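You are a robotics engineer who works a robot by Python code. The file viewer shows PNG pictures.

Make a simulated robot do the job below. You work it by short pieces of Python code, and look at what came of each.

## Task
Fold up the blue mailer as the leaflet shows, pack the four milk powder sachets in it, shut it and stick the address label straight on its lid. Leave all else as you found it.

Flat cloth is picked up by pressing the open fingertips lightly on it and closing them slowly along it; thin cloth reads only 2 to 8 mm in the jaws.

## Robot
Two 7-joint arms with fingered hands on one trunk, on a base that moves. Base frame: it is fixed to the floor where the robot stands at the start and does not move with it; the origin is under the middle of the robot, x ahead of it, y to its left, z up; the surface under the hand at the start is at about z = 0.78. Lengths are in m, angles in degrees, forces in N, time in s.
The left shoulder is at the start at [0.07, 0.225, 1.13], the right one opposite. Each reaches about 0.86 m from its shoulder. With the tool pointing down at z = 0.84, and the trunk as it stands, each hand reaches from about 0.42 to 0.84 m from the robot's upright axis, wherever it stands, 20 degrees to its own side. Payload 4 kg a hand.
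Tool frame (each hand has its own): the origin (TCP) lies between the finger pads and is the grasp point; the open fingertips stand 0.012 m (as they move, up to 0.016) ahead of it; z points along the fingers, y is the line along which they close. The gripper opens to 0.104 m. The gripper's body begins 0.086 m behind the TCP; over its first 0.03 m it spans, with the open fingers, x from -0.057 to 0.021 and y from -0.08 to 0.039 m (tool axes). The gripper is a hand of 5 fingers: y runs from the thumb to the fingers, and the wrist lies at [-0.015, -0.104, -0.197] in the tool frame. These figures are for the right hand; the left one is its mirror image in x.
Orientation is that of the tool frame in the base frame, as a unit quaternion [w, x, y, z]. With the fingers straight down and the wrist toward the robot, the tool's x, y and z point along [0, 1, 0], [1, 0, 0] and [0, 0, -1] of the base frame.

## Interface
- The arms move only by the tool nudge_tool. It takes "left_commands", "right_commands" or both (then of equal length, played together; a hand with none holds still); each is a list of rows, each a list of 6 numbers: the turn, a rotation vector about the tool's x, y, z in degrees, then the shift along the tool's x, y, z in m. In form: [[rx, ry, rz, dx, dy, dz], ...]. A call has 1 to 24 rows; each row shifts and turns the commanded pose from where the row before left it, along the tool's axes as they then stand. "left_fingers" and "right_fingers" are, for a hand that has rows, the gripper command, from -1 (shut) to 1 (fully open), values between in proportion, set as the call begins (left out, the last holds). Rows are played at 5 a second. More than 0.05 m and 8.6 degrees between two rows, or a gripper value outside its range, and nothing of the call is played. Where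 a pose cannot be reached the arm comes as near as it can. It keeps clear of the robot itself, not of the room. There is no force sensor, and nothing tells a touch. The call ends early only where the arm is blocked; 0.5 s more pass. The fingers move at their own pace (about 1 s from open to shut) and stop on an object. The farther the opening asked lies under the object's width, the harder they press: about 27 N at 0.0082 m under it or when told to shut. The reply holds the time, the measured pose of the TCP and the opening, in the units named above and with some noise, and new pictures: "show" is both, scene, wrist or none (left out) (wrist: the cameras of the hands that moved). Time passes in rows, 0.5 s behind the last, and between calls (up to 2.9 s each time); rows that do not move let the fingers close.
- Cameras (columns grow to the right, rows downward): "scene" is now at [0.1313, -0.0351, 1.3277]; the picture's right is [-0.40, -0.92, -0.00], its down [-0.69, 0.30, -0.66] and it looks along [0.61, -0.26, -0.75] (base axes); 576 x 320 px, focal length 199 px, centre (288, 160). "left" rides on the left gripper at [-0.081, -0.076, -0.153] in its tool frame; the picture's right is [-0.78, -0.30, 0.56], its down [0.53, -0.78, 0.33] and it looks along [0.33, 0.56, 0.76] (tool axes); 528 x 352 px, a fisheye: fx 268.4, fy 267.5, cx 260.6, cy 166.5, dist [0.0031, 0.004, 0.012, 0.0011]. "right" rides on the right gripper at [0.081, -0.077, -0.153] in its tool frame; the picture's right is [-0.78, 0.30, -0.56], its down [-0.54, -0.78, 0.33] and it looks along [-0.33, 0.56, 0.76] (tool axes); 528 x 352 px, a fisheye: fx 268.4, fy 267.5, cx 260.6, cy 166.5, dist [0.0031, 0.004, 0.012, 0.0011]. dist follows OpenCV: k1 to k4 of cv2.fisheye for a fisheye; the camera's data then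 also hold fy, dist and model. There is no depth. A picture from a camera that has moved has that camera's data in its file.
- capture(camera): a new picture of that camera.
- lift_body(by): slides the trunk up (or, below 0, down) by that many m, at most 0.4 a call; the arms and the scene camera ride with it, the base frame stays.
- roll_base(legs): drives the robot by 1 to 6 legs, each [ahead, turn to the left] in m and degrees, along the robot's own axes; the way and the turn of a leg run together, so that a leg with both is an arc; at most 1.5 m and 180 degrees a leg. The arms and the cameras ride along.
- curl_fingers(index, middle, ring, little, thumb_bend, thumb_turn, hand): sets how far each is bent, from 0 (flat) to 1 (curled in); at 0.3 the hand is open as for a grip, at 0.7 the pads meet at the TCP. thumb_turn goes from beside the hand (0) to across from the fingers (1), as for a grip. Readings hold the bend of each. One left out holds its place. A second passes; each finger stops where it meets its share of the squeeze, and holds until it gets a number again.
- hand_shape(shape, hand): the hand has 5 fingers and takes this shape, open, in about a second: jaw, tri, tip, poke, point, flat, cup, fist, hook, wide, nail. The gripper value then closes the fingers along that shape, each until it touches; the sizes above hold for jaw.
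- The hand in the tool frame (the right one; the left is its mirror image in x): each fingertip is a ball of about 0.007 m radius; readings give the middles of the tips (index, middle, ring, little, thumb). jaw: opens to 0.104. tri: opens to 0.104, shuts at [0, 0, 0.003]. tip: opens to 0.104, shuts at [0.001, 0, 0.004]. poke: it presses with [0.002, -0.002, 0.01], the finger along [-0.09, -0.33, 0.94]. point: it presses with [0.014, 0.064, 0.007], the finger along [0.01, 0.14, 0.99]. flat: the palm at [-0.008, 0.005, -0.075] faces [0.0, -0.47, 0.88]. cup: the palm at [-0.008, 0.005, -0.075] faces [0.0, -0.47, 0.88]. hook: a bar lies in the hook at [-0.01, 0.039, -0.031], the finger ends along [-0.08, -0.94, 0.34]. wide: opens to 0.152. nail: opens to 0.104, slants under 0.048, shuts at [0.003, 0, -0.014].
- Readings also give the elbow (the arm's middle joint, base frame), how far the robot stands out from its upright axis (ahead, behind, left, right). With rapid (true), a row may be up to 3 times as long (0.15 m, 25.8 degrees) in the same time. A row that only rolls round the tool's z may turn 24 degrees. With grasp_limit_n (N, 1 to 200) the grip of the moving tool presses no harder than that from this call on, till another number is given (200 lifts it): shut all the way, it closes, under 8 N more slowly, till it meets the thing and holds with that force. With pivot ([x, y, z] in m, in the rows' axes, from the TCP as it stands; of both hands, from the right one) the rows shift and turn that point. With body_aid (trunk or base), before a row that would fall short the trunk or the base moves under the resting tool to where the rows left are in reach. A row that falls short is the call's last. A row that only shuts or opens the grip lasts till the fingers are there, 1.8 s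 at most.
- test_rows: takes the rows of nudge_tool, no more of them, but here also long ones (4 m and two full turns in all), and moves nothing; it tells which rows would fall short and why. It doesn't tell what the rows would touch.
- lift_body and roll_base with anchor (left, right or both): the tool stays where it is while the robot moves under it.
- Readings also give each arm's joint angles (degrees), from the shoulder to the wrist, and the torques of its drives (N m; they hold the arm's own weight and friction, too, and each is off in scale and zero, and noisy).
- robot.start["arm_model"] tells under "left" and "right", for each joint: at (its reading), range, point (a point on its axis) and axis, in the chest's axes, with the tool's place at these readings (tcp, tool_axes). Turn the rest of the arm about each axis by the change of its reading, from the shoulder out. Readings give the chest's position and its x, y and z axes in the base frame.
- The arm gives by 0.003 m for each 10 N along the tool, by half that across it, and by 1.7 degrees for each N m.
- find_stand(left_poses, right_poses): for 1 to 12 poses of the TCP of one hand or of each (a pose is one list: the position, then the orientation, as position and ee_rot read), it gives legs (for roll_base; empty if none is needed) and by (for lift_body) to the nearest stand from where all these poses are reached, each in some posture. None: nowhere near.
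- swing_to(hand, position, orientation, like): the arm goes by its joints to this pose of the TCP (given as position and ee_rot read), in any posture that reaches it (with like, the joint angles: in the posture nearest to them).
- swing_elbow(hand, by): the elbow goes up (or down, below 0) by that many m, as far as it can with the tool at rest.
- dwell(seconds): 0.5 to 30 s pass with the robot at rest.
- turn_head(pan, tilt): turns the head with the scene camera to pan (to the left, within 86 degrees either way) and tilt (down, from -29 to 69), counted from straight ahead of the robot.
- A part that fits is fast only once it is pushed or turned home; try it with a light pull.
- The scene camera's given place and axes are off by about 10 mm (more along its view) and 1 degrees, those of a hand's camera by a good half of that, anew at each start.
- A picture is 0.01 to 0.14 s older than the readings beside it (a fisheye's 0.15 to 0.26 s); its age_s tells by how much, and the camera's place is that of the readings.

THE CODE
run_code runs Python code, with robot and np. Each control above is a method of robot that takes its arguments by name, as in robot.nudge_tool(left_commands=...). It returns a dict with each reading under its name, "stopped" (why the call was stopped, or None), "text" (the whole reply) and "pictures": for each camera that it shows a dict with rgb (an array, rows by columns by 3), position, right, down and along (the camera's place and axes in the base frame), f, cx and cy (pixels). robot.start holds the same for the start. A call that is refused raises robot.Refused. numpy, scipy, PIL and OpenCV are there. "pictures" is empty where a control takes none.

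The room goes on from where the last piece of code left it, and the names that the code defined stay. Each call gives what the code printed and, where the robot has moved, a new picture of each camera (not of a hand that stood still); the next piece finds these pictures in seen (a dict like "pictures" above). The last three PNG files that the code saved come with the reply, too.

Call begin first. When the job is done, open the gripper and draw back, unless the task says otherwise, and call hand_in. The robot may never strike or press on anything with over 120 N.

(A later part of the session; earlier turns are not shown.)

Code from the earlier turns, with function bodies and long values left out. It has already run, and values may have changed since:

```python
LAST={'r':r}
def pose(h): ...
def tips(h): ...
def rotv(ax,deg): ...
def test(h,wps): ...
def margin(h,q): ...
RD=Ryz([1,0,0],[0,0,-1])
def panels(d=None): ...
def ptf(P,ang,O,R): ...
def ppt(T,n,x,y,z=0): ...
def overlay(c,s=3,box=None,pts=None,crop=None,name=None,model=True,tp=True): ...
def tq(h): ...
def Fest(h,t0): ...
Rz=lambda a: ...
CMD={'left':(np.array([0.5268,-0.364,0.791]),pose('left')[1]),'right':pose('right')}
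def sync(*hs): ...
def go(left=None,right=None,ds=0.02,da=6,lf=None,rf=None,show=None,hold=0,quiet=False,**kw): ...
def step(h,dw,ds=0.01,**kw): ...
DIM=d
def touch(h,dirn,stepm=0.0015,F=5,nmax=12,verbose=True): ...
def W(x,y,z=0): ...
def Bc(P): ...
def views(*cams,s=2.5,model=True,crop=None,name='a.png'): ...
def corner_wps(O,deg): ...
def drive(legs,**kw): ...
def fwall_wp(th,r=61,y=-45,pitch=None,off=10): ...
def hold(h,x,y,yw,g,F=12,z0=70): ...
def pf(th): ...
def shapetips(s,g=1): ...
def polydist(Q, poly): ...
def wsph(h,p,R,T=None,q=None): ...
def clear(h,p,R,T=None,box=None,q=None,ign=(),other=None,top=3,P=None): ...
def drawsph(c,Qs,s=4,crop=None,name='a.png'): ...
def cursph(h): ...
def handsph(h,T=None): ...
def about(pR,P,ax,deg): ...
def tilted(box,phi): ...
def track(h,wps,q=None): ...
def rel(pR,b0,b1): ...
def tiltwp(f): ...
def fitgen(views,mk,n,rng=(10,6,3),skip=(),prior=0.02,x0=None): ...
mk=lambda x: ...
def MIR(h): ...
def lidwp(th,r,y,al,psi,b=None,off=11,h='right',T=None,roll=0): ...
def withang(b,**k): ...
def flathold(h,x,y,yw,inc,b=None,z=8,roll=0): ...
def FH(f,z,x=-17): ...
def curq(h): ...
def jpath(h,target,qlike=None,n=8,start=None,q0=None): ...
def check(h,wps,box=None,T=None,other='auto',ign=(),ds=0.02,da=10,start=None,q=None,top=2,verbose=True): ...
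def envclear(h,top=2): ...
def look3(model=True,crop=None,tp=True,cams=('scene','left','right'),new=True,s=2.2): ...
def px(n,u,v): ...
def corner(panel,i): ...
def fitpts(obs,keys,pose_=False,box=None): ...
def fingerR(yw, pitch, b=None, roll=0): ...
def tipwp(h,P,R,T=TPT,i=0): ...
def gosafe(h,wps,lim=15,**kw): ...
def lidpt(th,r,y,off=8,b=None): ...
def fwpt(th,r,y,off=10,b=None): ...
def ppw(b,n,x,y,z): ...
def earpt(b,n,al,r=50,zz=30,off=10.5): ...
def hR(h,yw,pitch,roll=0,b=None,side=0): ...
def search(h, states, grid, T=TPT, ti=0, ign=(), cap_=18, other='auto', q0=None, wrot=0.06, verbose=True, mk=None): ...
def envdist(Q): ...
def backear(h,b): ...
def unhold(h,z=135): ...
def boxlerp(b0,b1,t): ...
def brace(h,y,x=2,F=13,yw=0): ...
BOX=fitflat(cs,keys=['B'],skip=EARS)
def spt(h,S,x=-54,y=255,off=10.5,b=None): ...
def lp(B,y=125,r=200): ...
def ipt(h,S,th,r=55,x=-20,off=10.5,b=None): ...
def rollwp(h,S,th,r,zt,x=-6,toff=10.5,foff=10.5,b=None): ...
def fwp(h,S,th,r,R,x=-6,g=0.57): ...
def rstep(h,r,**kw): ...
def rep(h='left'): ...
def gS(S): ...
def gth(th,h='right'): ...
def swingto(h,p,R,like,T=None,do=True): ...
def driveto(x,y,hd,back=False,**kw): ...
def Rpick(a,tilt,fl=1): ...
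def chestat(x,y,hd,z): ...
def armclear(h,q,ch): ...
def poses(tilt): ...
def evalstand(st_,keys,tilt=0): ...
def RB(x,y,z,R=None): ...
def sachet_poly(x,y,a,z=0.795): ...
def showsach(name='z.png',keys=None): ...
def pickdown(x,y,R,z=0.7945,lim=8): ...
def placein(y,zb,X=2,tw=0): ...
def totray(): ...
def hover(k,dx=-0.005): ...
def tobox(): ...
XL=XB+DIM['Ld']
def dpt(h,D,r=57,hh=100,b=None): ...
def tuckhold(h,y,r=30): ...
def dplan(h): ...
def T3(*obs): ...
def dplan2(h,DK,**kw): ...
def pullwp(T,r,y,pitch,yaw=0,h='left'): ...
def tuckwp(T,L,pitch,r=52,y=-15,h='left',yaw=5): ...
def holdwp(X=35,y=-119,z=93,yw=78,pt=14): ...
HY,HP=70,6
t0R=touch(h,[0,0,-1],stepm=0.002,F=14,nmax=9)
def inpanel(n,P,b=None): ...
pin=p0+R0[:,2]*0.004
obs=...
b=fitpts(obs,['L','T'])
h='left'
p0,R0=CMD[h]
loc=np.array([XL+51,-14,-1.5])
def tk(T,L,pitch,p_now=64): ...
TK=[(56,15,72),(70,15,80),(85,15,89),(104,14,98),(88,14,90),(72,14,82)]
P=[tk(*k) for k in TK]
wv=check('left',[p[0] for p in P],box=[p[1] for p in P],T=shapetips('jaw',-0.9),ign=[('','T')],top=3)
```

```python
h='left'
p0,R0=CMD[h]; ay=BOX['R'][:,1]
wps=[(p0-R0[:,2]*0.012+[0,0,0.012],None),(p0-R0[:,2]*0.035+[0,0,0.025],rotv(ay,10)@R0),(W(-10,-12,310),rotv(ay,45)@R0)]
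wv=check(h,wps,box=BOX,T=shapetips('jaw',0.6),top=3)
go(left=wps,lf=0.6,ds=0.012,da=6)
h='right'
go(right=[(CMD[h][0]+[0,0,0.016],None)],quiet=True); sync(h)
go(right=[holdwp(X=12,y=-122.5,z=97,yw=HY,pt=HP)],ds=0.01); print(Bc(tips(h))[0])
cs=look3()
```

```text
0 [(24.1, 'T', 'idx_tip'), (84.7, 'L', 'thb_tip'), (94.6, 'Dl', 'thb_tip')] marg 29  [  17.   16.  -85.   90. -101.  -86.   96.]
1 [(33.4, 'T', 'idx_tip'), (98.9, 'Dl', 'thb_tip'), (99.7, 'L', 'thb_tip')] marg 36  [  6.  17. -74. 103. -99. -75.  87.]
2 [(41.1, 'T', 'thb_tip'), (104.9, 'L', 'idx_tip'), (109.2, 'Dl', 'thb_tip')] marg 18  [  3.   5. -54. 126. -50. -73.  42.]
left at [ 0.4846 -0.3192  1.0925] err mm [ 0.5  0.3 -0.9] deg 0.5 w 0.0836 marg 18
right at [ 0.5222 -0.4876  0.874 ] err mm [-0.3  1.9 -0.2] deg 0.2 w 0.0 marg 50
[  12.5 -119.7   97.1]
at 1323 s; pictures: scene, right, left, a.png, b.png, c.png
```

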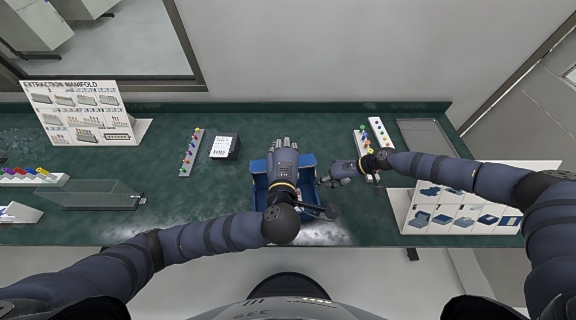

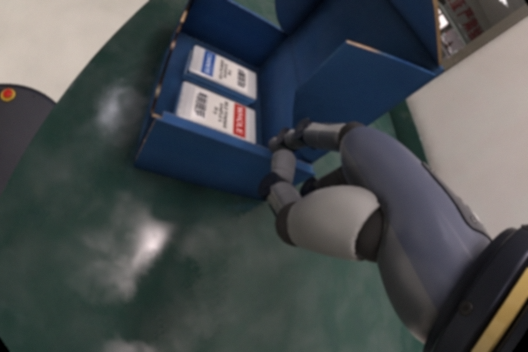

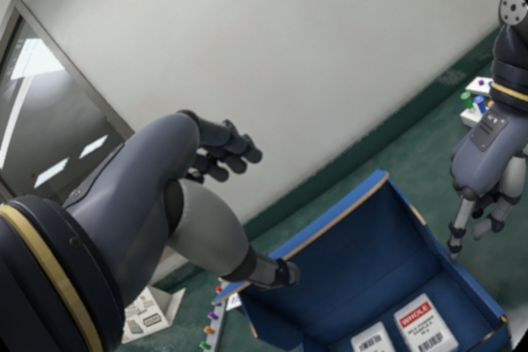

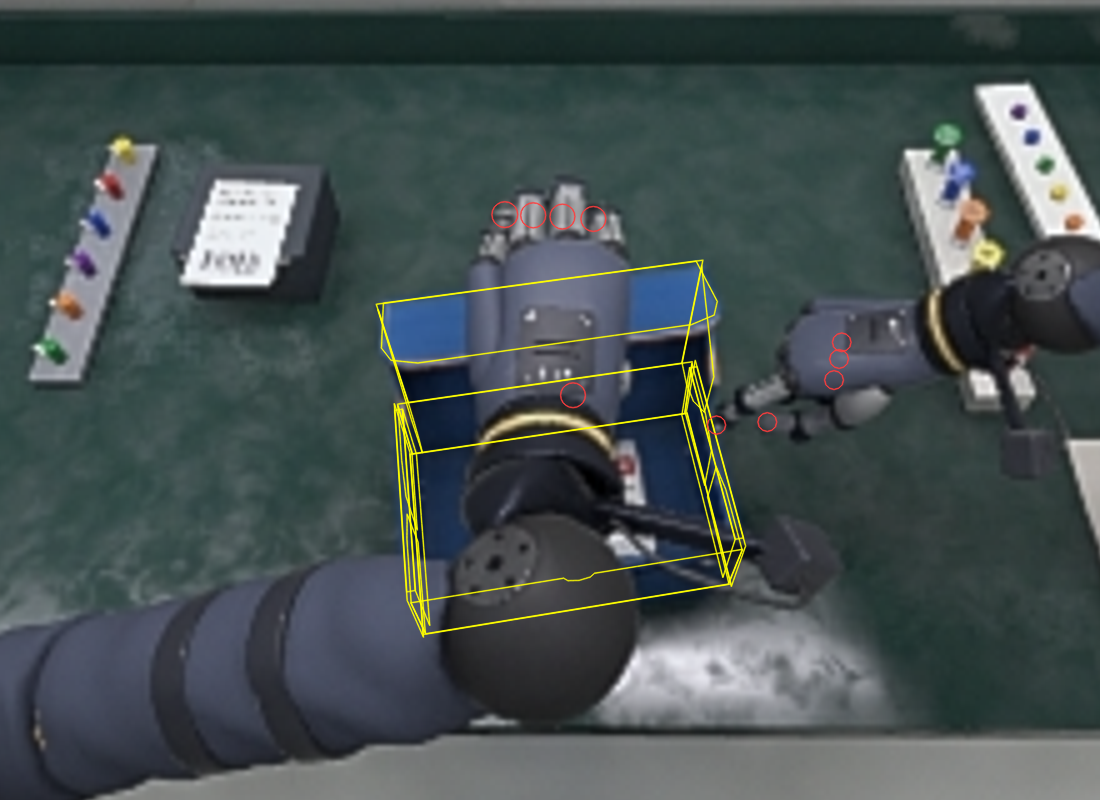

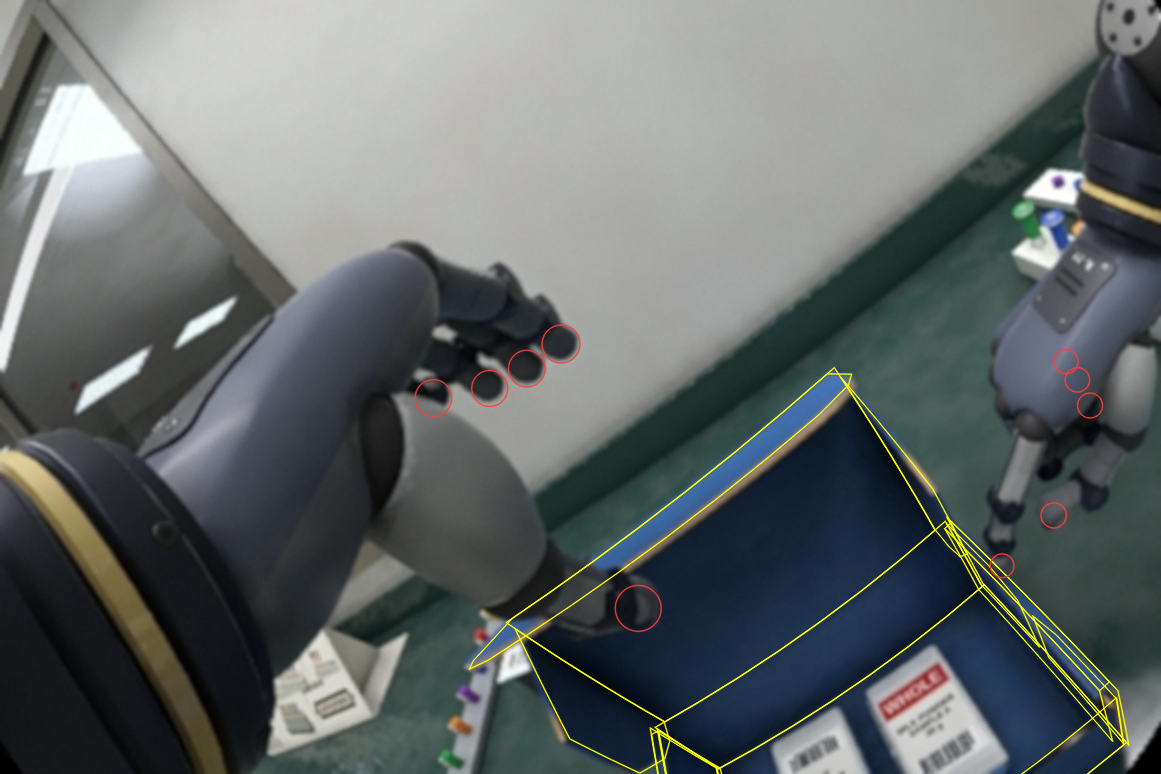

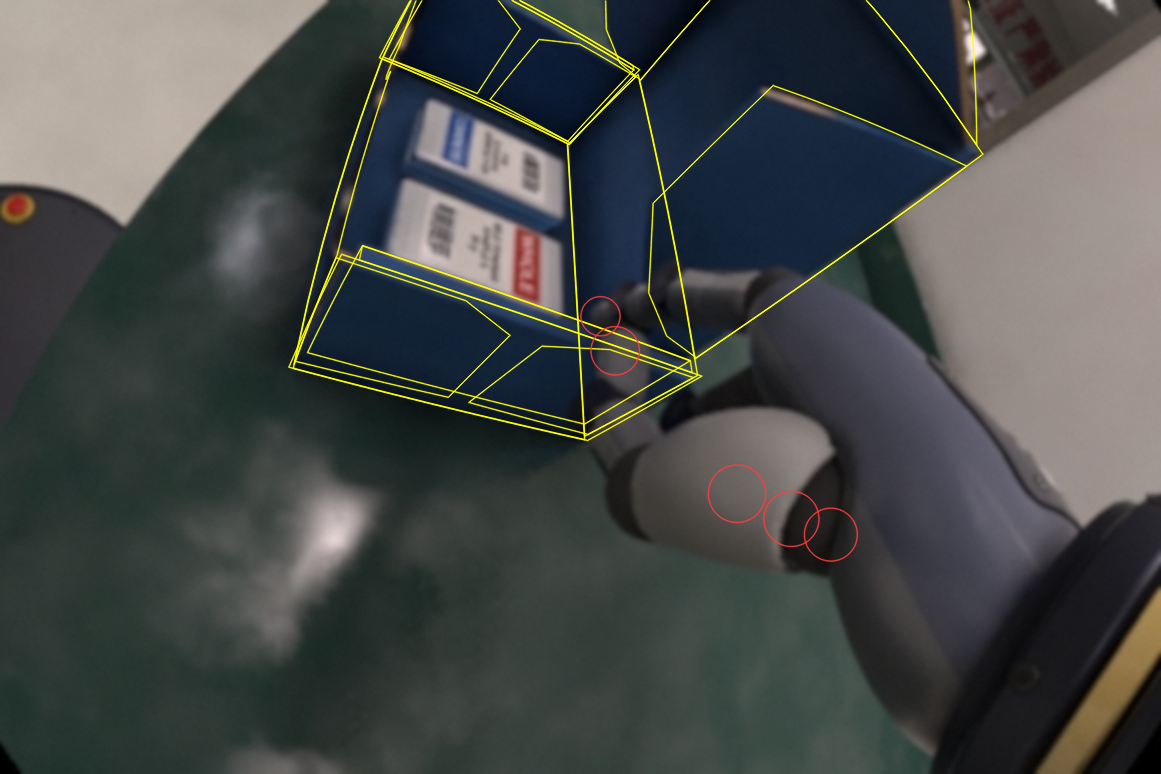

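```python
BOX['ang'].update(T=64,L=6)
YC=-25
def pitchR(pt,yw=0): return BOX['R']@rotv([0,1,0],-pt)@Rz(-yw)@RD
def lidwp(L,T,rf,pt,g,y=None,off=10.0):
    y=YC if y is None else y; b=withang(BOX,L=max(L,0),T=T); bb=withang(BOX,L=L,T=T); R=pitchR(pt); o=0.007+0.026*(g+1)
    return (ppw(bb,'L',XL-rf,y,-off)-R@np.array([0,o,0.004]),R),b,g
def cornerwp(L,T,rf,rt,y=None,fo=10.0,to=9.0):
    y=YC if y is None else y; b=withang(BOX,L=L,T=T); Pf=ppw(b,'L',XL-rf,y,-fo); Pt=ppw(b,'T',XL+rt,y,-to)
    v=BOX['R'].T@(Pf-Pt); d=np.linalg.norm(v); pt=np.degrees(np.arctan2(v[2],v[0])); R=pitchR(pt); g=(d/2-0.0075)/0.026-1
    return ((Pf+Pt)/2-R[:,2]*0.004,R),b,g,pt
def tuckinfo(b): return Bc(ppw(b,'T',XL+76,0,-3))[[0,2]]
for k in [(45,64,45,46),(45,75,45,46),(48,88,45,46),(52,100,45,46),(54,110,45,46),(62,110,45,46),(70,110,45,46),(74,108,45,46)]:
    w,b,g,pt=cornerwp(*k); print(k,'g %.2f pitch %.0f'%(g,pt),'tip',tuckinfo(b),'thumb',Bc(ppw(b,'T',XL+k[3],0,-9))[[0,2]],clear('left',*w,shapetips('jaw',g),b,None,[('tip','L'),('tip','T')],cursph('right'),top=3))
print(Bc(ppw(BOX,'F',-76.5-DIM['Hf'],50,0)))
for k in [(-8,64,10,0,1),(6,64,12,0,1),(15,64,18,0,1),(25,64,26,0,1),(35,64,36,3,1),(45,64,45,10,1)]:
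    w,b,g=lidwp(*k); print(k,clear('left',*w,shapetips('jaw',g),b,None,[('idx_tip','L'),('mid_tip','L'),('rng_tip','L')],cursph('right'),top=4))
```

```text
(45, 64, 45, 46) g 0.39 pitch -14 tip [-96.2 171. ] thumb [-69.3 185.5] [(18.0, 'L', 'idx_d'), (25.1, 'T', 'thb_d'), (71.6, 'Dr', 'idx_tip')]
(45, 75, 45, 46) g 0.32 pitch -9 tip [-91.1 157.3] thumb [-67.5 176.7] [(17.8, 'L', 'idx_d'), (24.8, 'T', 'thb_d'), (71.6, 'Dr', 'idx_tip')]
(48, 88, 45, 46) g 0.22 pitch 1 tip [-85.  134.2] thumb [-67.6 159.4] [(17.4, 'L', 'idx_d'), (24.3, 'T', 'thb_d'), (71.6, 'Dr', 'idx_tip')]
(52, 100, 45, 46) g 0.12 pitch 11 tip [-75.8 112.8] thumb [-66.  141.7] [(17.0, 'L', 'idx_d'), (23.8, 'T', 'thb_d'), (56.0, 'F', 'thb_tip')]
(54, 110, 45, 46) g 0.01 pitch 18 tip [-64.8 101.7] thumb [-61.3 132.1] [(14.5, 'L', 'lit_d'), (21.8, 'T', 'lit_d'), (47.7, 'F', 'thb_tip')]
(62, 110, 45, 46) g 0.01 pitch 26 tip [-66.3  81.4] thumb [-67. 112.] [(14.5, 'L', 'lit_d'), (21.8, 'T', 'lit_d'), (26.7, 'F', 'thb_tip')]
(70, 110, 45, 46) g 0.01 pitch 34 tip [-64.9  61.1] thumb [-69.9  91.3] [(6.7, 'F', 'thb_tip'), (14.5, 'L', 'lit_d'), (21.8, 'T', 'lit_d')]
(74, 108, 45, 46) g 0.04 pitch 37 tip [-65.9  51.2] thumb [-71.9  81.2] [(-0.9, 'F', 'thb_tip'), (14.9, 'L', 'lit_d'), (22.3, 'T', 'lit_d')]
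[-79.3  50.   80.4]
(-8, 64, 10, 0, 1) [(12.4, 'T', 'thb_p'), (16.7, 'L', 'idx_d'), (74.3, 'Dr', 'thb_tip'), (88.9, 'Dl', 'lit_d')]
(6, 64, 12, 0, 1) [(1.3, 'T', 'idx_d'), (1.4, 'L', 'idx_d'), (71.5, 'Dr', 'idx_d'), (85.7, 'Dl', 'lit_tip')]
(15, 64, 18, 0, 1) [(1.6, 'L', 'idx_d'), (3.4, 'T', 'idx_d'), (71.1, 'Dr', 'idx_d'), (85.4, 'Dl', 'lit_tip')]
(25, 64, 26, 0, 1) [(4.8, 'L', 'idx_d'), (7.7, 'T', 'lit_d'), (71.3, 'Dr', 'idx_d'), (85.2, 'Dl', 'lit_d')]
(35, 64, 36, 3, 1) [(6.9, 'L', 'idx_d'), (10.7, 'T', 'lit_d'), (71.6, 'Dr', 'idx_tip'), (84.7, 'Dl', 'lit_d')]
(45, 64, 45, 10, 1) [(6.2, 'T', 'thb_d'), (7.8, 'L', 'idx_d'), (59.7, 'F', 'thb_tip'), (71.6, 'Dr', 'idx_tip')]
at 1323 s; pictures: none, as the robot has not moved
```

```python
h='right'
go(right=[holdwp(X=12,y=-123,z=92,yw=HY,pt=HP)],quiet=True); print(Bc(tips(h))[0])
t0R=touch(h,[0,0,-1],stepm=0.0025,F=14,nmax=7); print(Bc(tips(h))[0])
A=[lidwp(-12,64,-40,10,1),lidwp(-8,64,12,0,1),lidwp(6,64,14,-3,1),lidwp(15,64,20,-3,1),lidwp(25,64,28,-2,1),lidwp(35,64,37,0,1),lidwp(45,64,45,2,1)]
C=[cornerwp(*k) for k in [(46,75,45,48),(48,88,45,48),(52,100,45,48),(54,110,45,48),(62,110,45,48),(69,110,45,48)]]
w0=(W(20,-20,335),pitchR(22))
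check('left',[w0],box=BOX,T=shapetips('jaw',1),top=3)
check('left',[w0]+[a[0] for a in A+C],box=[BOX,BOX,BOX]+[a[1] for a in A[2:]+C],T=shapetips('jaw',0.6),ign=[('tip','L'),('tip','T'),('_d','L'),('_d','T')],top=3)
print(test('left',[w0]+[a[0] for a in A+C]))
cs=look3(model=False); overlay(cs[1],s=8,crop=(420,200,528,330),name='d.png',model=False);
```

```text
[  13.1 -121.4   92.7]
  [ 0.5224 -0.4898  0.8668] lag 0.1 [-0.1  0.2 -0.3] tipz [0.8734 0.9225 0.928  0.9321 0.8972]
  [ 0.5226 -0.4905  0.865 ] lag 0.8 [-0.1  0.3 -0.4] tipz [0.8715 0.9208 0.9262 0.9304 0.8953]
  [ 0.5232 -0.4896  0.8628] lag 1.1 [ 0.  -0.3  1.2] tipz [0.8694 0.9186 0.9241 0.9282 0.8932]
  [ 0.5236 -0.4892  0.8616] lag 2.4 [-0.2 -0.5  4.3] tipz [0.8697 0.9172 0.9226 0.9267 0.8923]
  [ 0.5229 -0.49    0.86  ] lag 3.3 [-0.6 -1.1  8.4] tipz [0.8688 0.9154 0.9208 0.9249 0.891 ]
  [ 0.524  -0.4882  0.8596] lag 5.4 [-2.  -2.7 12.6] tipz [0.8686 0.9149 0.9203 0.9244 0.8908]
  [ 0.524  -0.4887  0.8599] lag 8.2 [-2.4 -2.3 14.6] tipz [0.8705 0.9151 0.9205 0.9246 0.8913]
[  13.5 -121.1   87.1]
0 [(46.0, 'T', 'thb_tip'), (110.9, 'L', 'idx_tip'), (133.0, 'Dr', 'thb_tip')] marg 16  [ 19.  -5. -50. 120. -39. -99.  41.]
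0 [(104.4, 'T', 'thb_p'), (138.7, 'Dr', 'thb_tip'), (153.1, 'L', 'idx_p')] marg 12  [  24.   -2.  -53.  120.  -34. -103.   47.]
1 [(27.6, 'T', 'thb_p'), (78.2, 'L', 'lit_p'), (81.7, 'Dr', 'thb_tip')] marg 21  [ 26.  -1. -45. 103. -20. -94.  49.]
2 [(1.4, 'T', 'thb_p'), (33.9, 'L', 'lit_p'), (73.7, 'Dr', 'thb_tip')] marg 18  [ 25.  -1. -44. 100. -12. -97.  50.]
3 [(19.1, 'T', 'idx_p'), (21.9, 'L', 'idx_p'), (70.7, 'Dr', 'idx_tip')] marg 13  [  24.   -1.  -46.  105.  -11. -102.   51.]
4 [(16.7, 'T', 'idx_p'), (18.1, 'L', 'idx_p'), (70.6, 'Dr', 'idx_d')] marg 12  [  22.    0.  -48.  107.  -12. -103.   53.]
5 [(15.3, 'L', 'idx_p'), (15.3, 'T', 'idx_p'), (70.7, 'Dr', 'idx_d')] marg 14  [  18.    0.  -50.  109.  -16. -101.   54.]
6 [(16.5, 'L', 'idx_p'), (18.0, 'T', 'idx_p'), (70.9, 'Dr', 'idx_tip')] marg 17  [ 14.   1. -52. 109. -21. -98.  55.]
7 [(18.8, 'L', 'lit_p'), (19.2, 'T', 'lit_p'), (70.9, 'Dr', 'idx_tip')] marg 21  [  9.   1. -52. 109. -26. -94.  56.]
8 [(35.4, 'L', 'lit_p'), (38.0, 'T', 'lit_p'), (72.2, 'Dr', 'idx_tip')] marg 16  [ 14.  -2. -47. 106. -16. -99.  51.]
9 [(32.1, 'L', 'lit_p'), (35.1, 'T', 'lit_p'), (70.7, 'F', 'thb_tip')] marg 23  [ 11.   1. -51. 107. -25. -92.  55.]
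10 [(29.4, 'L', 'lit_p'), (32.4, 'T', 'lit_p'), (50.4, 'F', 'thb_tip')] marg 26  [  6.   3. -55. 106. -37. -84.  61.]
11 [(27.4, 'L', 'lit_p'), (30.4, 'T', 'lit_p'), (38.2, 'F', 'thb_tip')] marg 27  [  3.   4. -57. 104. -46. -79.  66.]
12 [(16.1, 'F', 'thb_tip'), (27.4, 'L', 'lit_p'), (30.4, 'T', 'lit_p')] marg 28  [  0.   5. -60.  99. -59. -74.  76.]
13 [(-3.6, 'F', 'thb_tip'), (27.4, 'L', 'lit_p'), (30.4, 'T', 'lit_p')] marg 28  [ -1.   5. -62.  93. -70. -71.  85.]
every row is in reach
left fingertips at the last pose, as now bent (base frame): [[0.493, -0.337, 0.923], [0.491, -0.32, 0.923], [0.487, -0.304, 0.925], [0.475, -0.291, 0.938], [0.411, -0.343, 0.868]]
at 1328 s; pictures: scene, right, b.png, c.png, d.png
```

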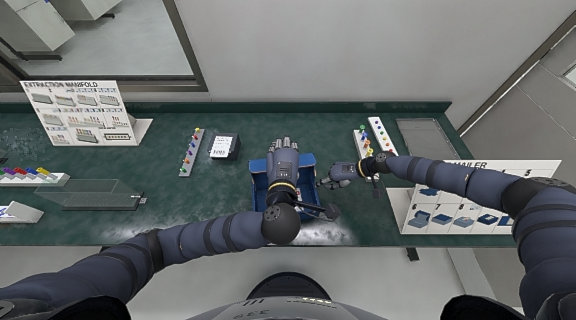

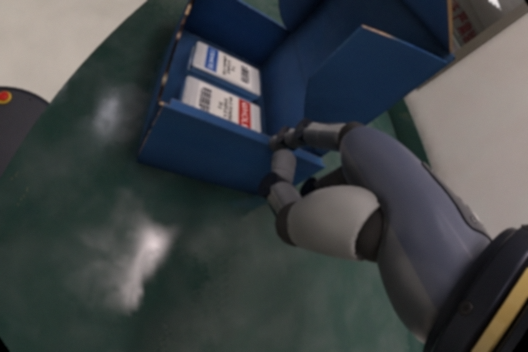

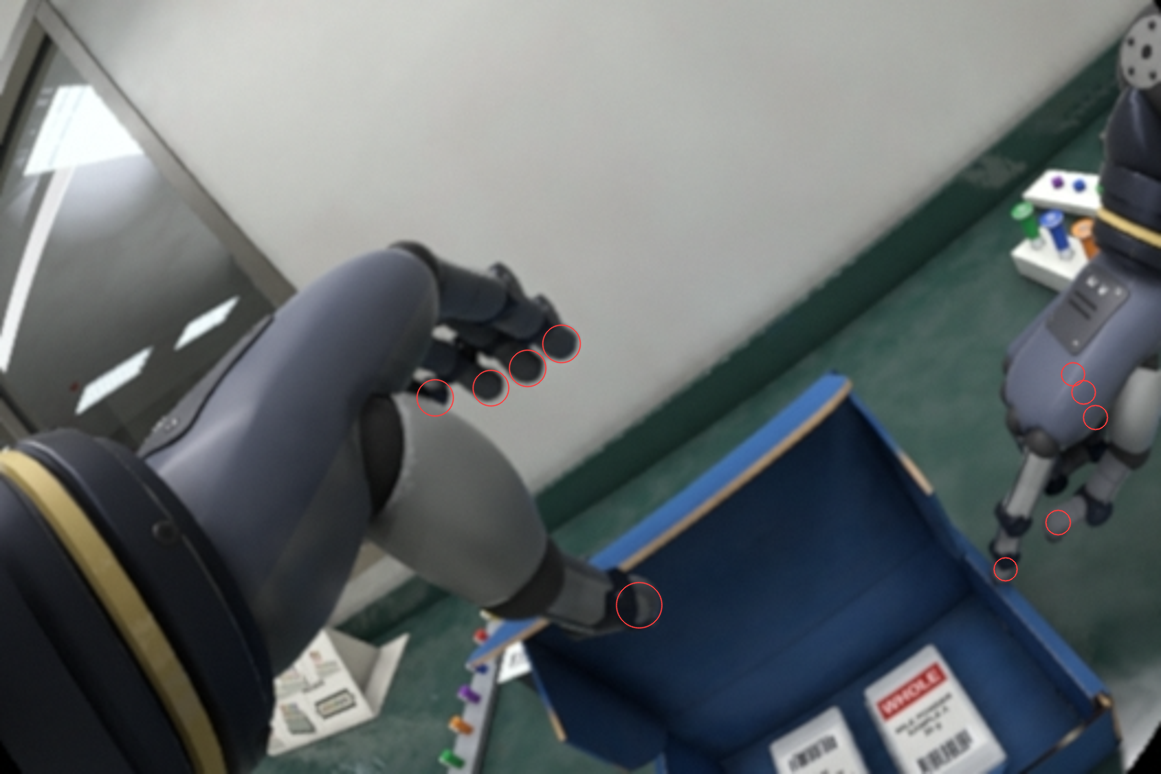

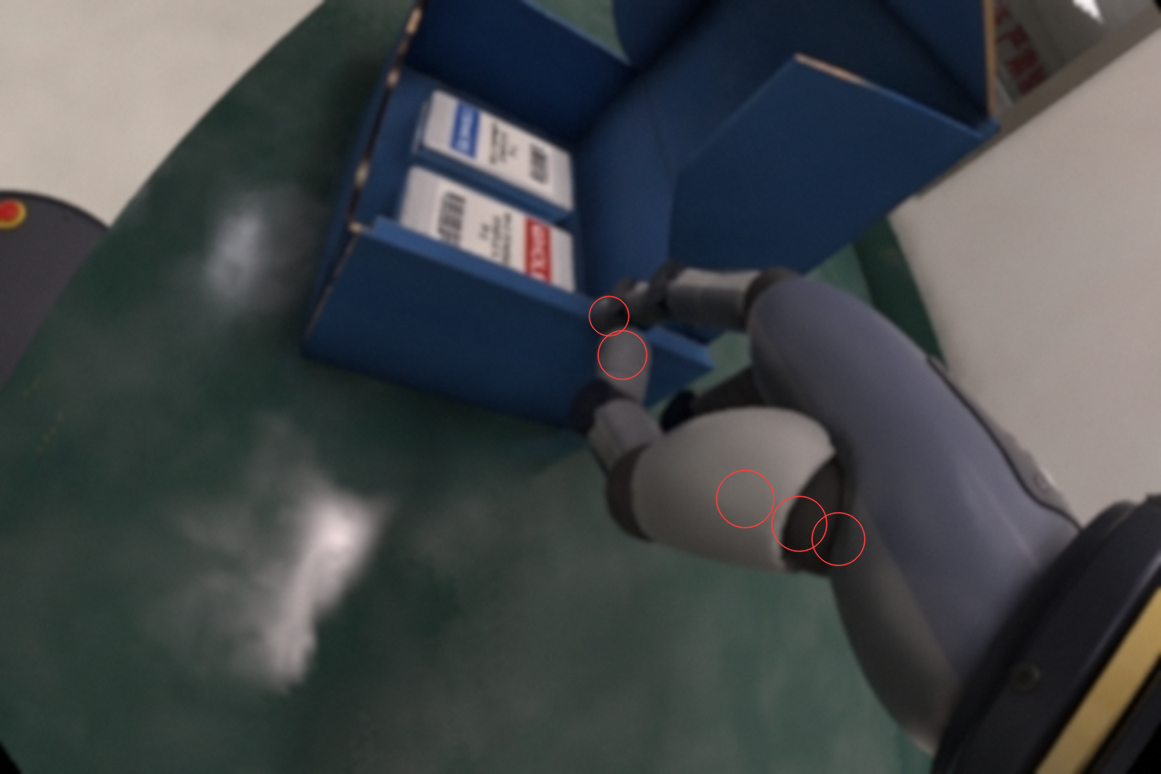

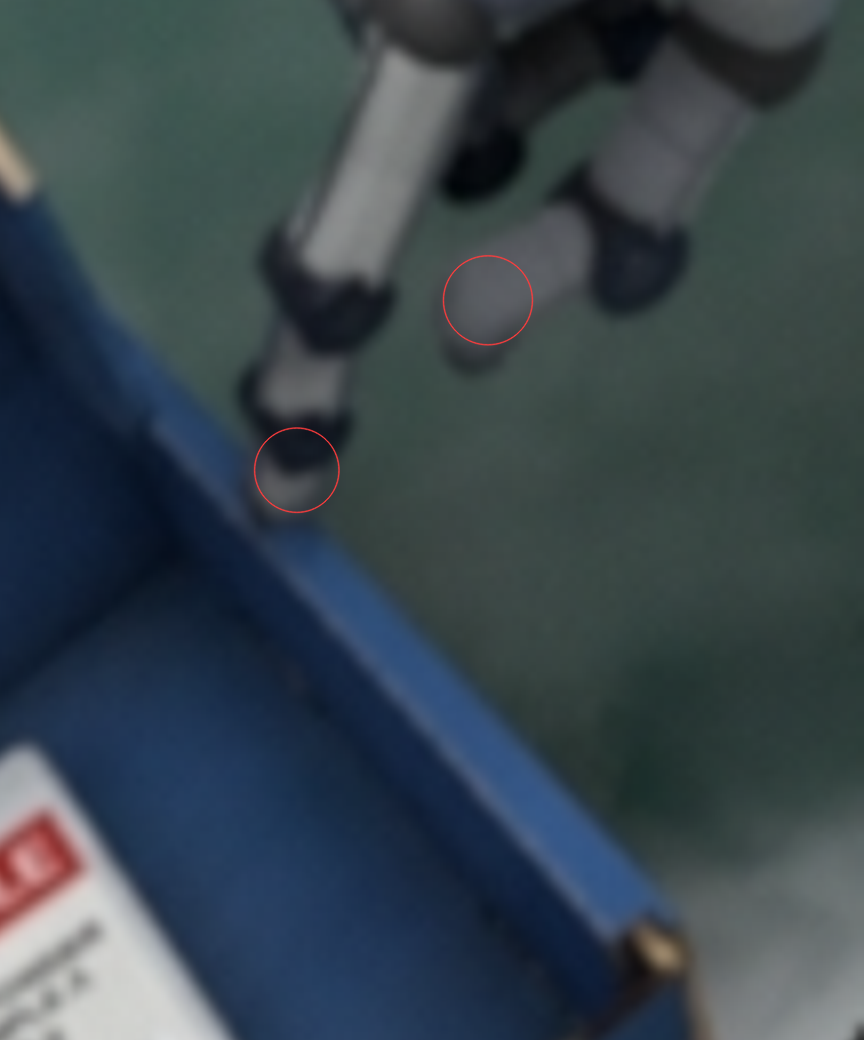

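```python
h='left'
go(left=[w0,A[0][0]],lf=1,ds=0.02,da=6); sync(h)
go(left=[A[0][0],A[1][0]],ds=0.012); print(Bc(tips(h)))
go(left=[a[0] for a in A[2:]],ds=0.009,da=4); print(Bc(tips(h)), Fest('right',t0R).round(1), Bc(tips('right'))[0])
BOX['ang'].update(L=45,T=64)
cs=look3()
```

```text
left at [ 0.5715 -0.3173  1.0396] err mm [0.3 3.  0.1] deg 0.4 w 0.0971 marg 19
left at [ 0.5489 -0.3252  1.0014] err mm [-0.5 -1.8 -0.7] deg 0.4 w 0.0983 marg 18
[[113.1 -32.4 214.3]
 [112.7 -15.4 213.5]
 [113.8   0.7 217.2]
 [109.8  16.5 237.3]
 [ -5.2 -26.7 216.7]]
left at [ 0.4544 -0.3398  0.9487] err mm [ 1.8 -2.7 -0.9] deg 0.7 w 0.1029 marg 19
[[  15.6  -33.2  165. ]
 [  16.9  -17.1  164.5]
 [  18.    -0.2  167.4]
 [  12.9   15.7  187.2]
 [-101.8  -27.6  161. ]] [-0.7  1.2 13.7] [  14.5 -120.2   84.5]
at 1336 s; pictures: scene, right, left, a.png, b.png, c.png
```

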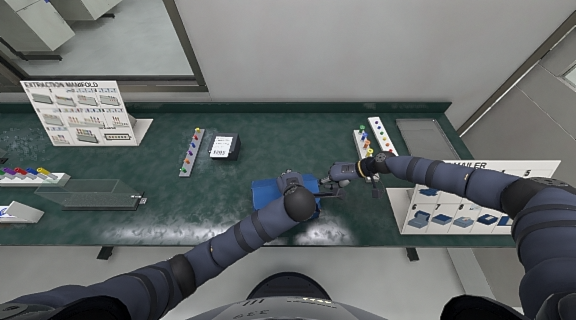

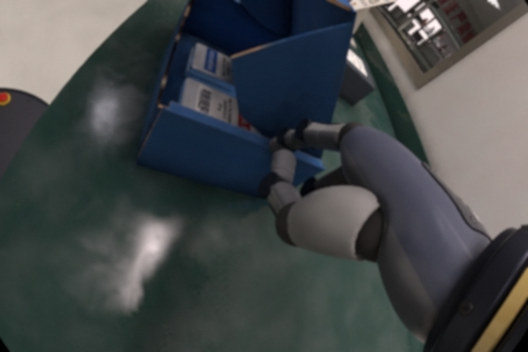

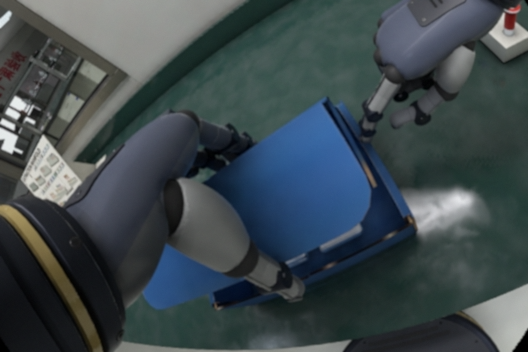

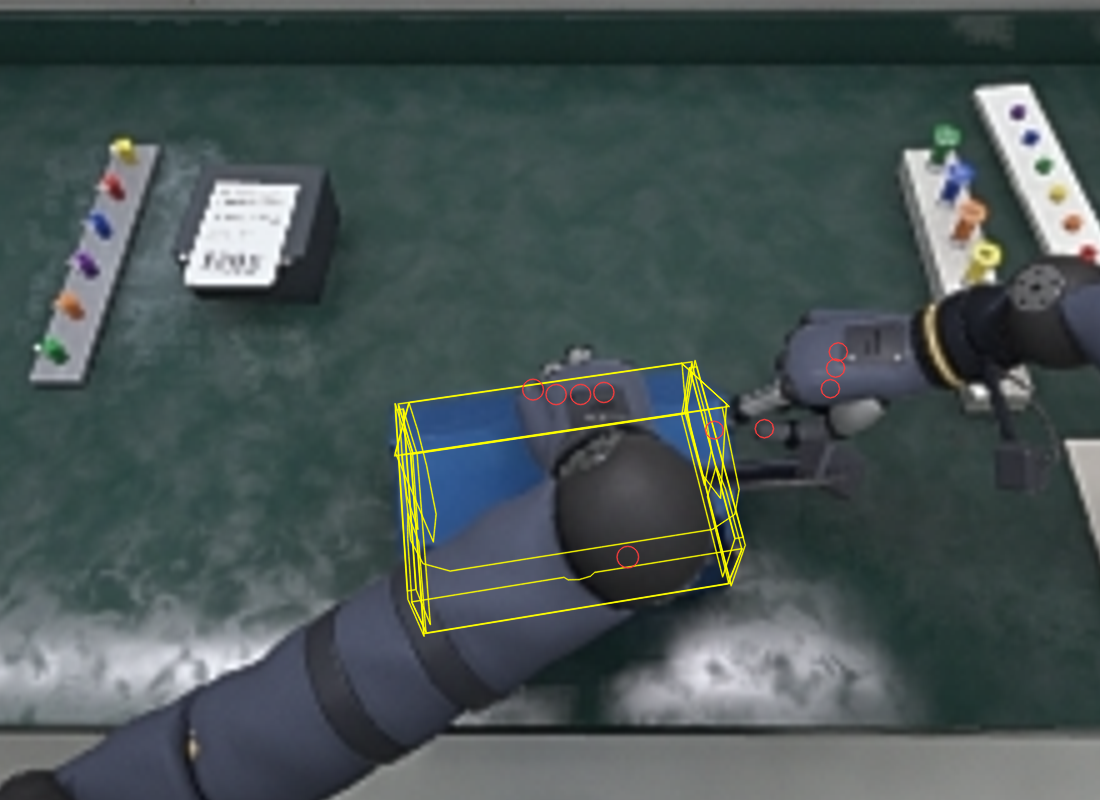

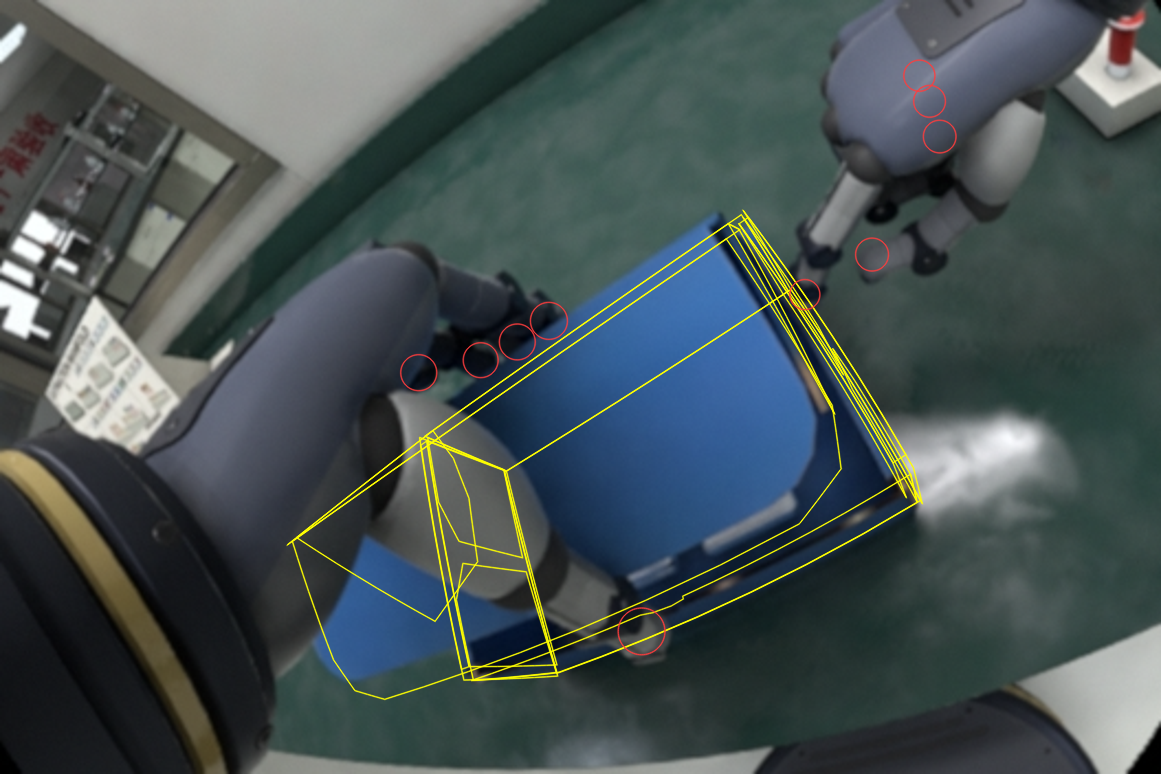

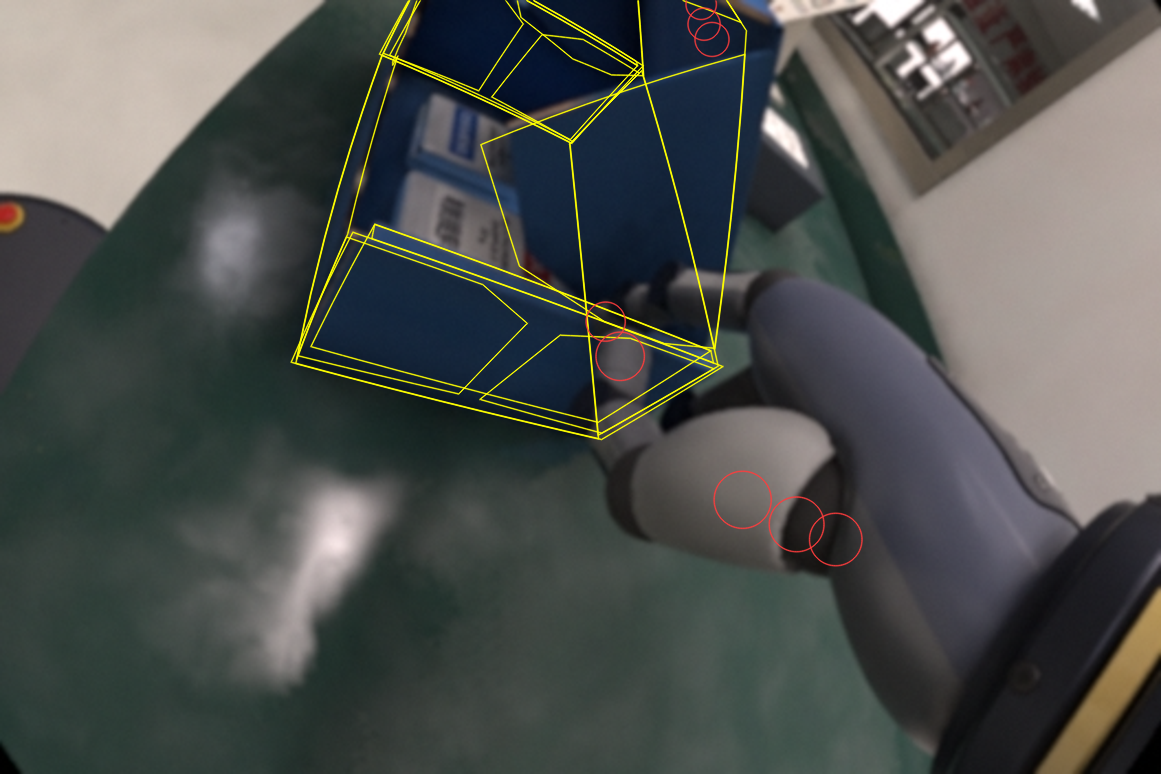

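```python
obs=[('b',719,214,'L',3),('b',826,408,'Dr',4),('b',808,470,'T',5),('b',341,677,'T',2),('c',508,118,'Dr',4),('c',779,26,'L',3),('b',915,497,'F',8),('b',474,676,'F',2),('c',357,231,'F',8),('c',303,362,'Sr',0)]
b=fitpts(obs,['L','T'],True); BOX.update(b)
T_=tips('left'); print([ (inpanel('L',t)-[XL,0,0]).round(1) for t in T_[:3]], (inpanel('T',T_[4])-[XL,0,0]).round(1))
cs=look3(new=False)
```

```text
[ 0.4938 -0.3034  0.7834] yaw 7.5 {'F': 88.0, 'B': 88.0, 'L': 42.9, 'EFr': 90.0, 'EBr': 90.0, 'EBl': 90.0, 'EFl': 90.0, 'Sl': 90.0, 'Ml': 90.0, 'Il': 90.0, 'Sr': 90.0, 'Mr': 90.0, 'Ir': 90.0, 'Dl': 100.6, 'Dr': 94.6, 'T': 67.2} res [-1.5 -0.8 -0.6 -0.8  4.4 -6.8 -0.4 -0.5 -5.4  6.7 -3.4  0.5 -5.1 -8.  -3.5  1.4 -4.5 -2.7 -4.4 -1.6]
[array([-43.2, -35.6,  -5.7]), array([-44.4, -19.5,  -6.3]), array([-42.8,  -2.6,  -8.8])] [ 90.8 -31.    4.9]
at 1336 s; pictures: a.png, b.png, c.png
```

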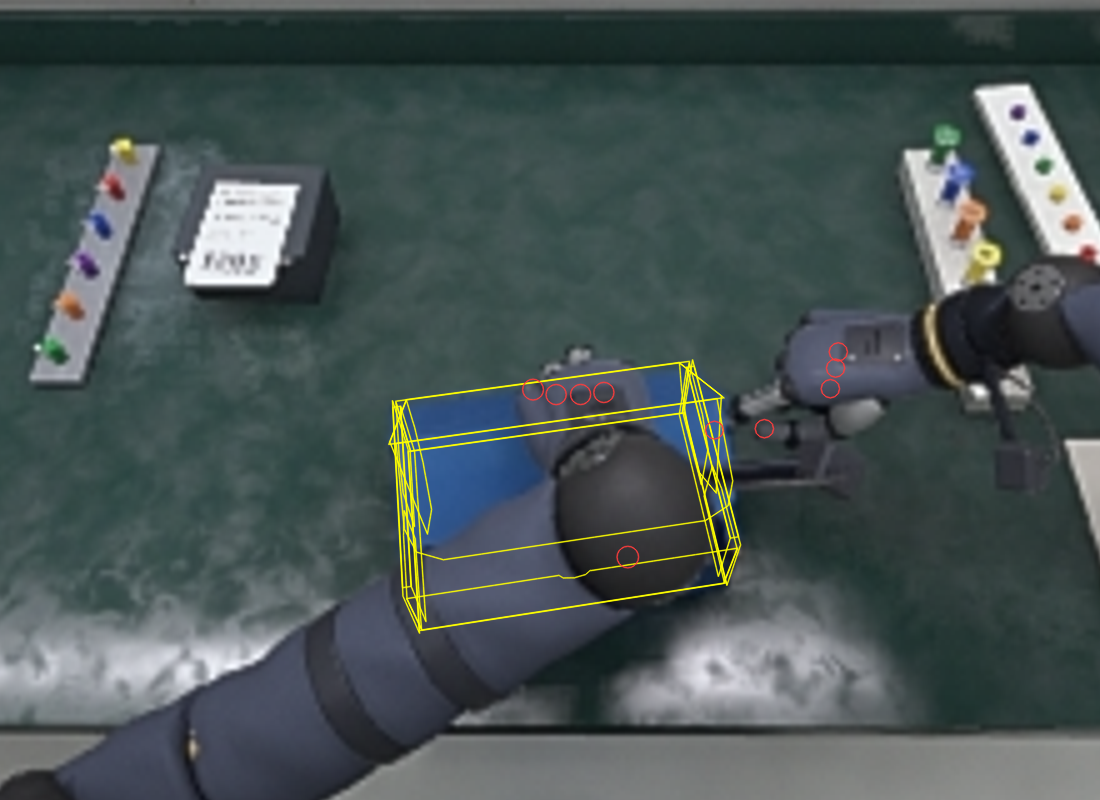

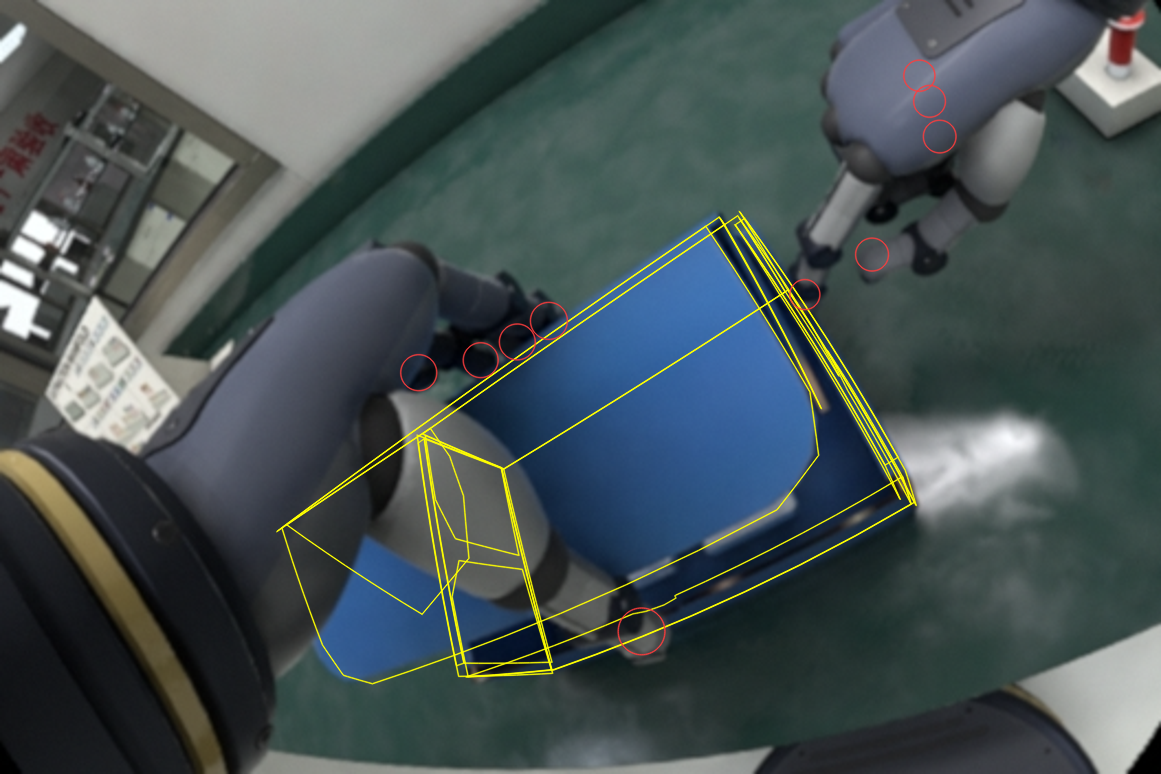

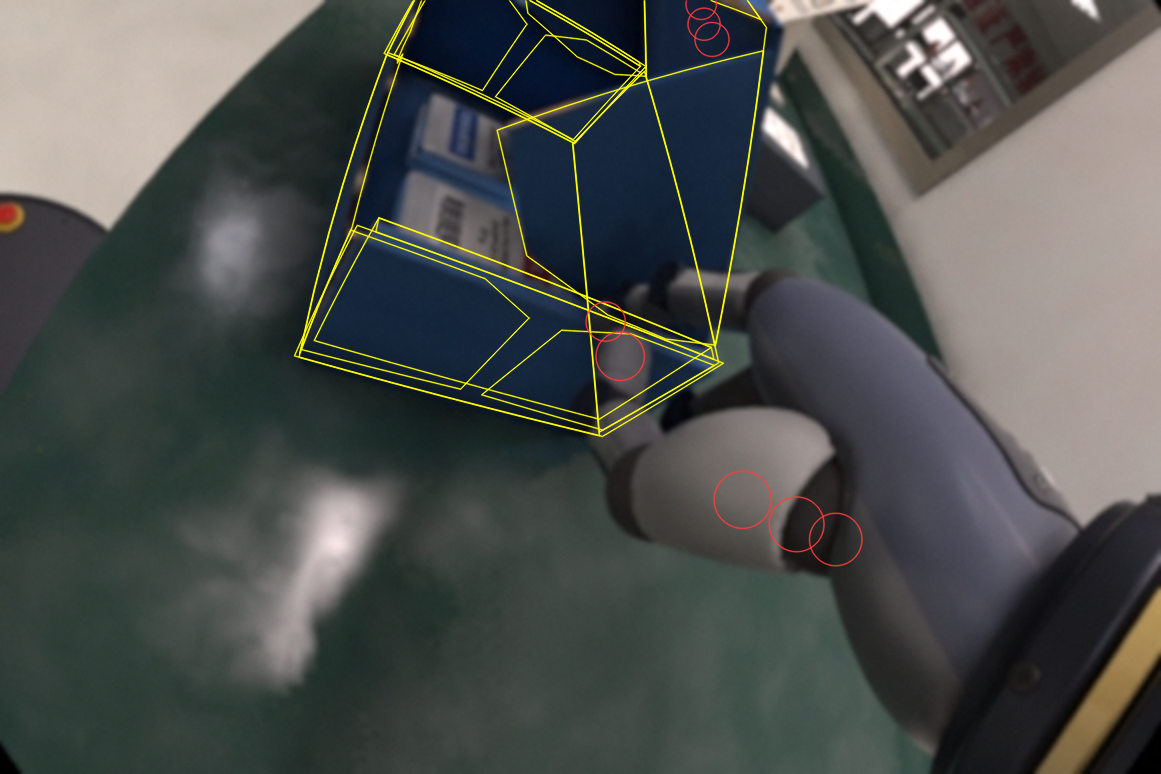

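```python
BOX['O']=np.array([0.493,-0.305,0.7834]); BOX['R']=Rz(7.8)
FO,TO=7.0,7.0
S=[lidwp(52,67,38,-5,1,off=FO),lidwp(52,67,38,-5,0.75,off=FO),lidwp(52,67,38,-5,0.5,off=FO)]
C=[cornerwp(*k,fo=FO,to=TO) for k in [(52,70,39,50),(52,80,41,50),(52,90,43,50)]]
for s_ in S+C:
    w,b,g=s_[:3]; th=w[0]+w[1]@shapetips('jaw',g)[4]
    print('g %.2f'%g, s_[3:] , 'thumb in tuck',(inpanel('T',th,b)-[XL,0,0]).round(1))
print(test('left',[s_[0] for s_ in S+C]).split('\n')[0])
def lst():
    T_=tips('left'); print('w',LAST['r']['left_width'],'f',(inpanel('L',T_[:2].mean(0))-[XL,0,0]).round(1),'t',(inpanel('T',T_[4])-[XL,0,0]).round(1),((pose('left')[0]-CMD['left'][0])*1000).round(1),Fest('right',t0R).round(1),'marg %.0f'%margin('left',curq('left')))
go(left=[S[0][0]],ds=0.008,da=4,quiet=True); BOX['ang'].update(L=52,T=67); lst()
for s_ in S[1:]:
    go(left=[s_[0]],lf=float(s_[2]),ds=0.007,da=4,quiet=True); lst()
cs=look3()
```

```text
g 1.00 () thumb in tuck [ 79.1 -25.  -31.7]
g 0.75 () thumb in tuck [ 68.1 -25.  -24.8]
g 0.50 () thumb in tuck [ 57.  -25.  -17.9]
g 0.27 (np.float64(-0.5424632253326778),) thumb in tuck [ 49.9 -25.   -8.1]
g 0.23 (np.float64(4.203660457209253),) thumb in tuck [ 49.8 -25.   -8.1]
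g 0.17 (np.float64(8.742988295687132),) thumb in tuck [ 49.7 -25.   -8.1]
every row is in reach
w 0.1031 f [-37.7 -24.3  -6.4] t [ 78.6 -26.6 -30. ] [ 0.9 -1.6 -1.3] [-1.1 -0.1 15.1] marg 15
w 0.0959 f [-41.4 -23.8 -10.2] t [ 62.8 -27.  -20.6] [ 1.6 -0.8  0. ] [-1.   1.4 13.7] marg 15
w 0.0939 f [-44.4 -25.3 -10.4] t [ 58.1 -27.  -15.1] [-0.5 -2.6 -0.9] [-0.9  1.1 14.7] marg 16
at 1338 s; pictures: scene, right, left, a.png, b.png, c.png
```

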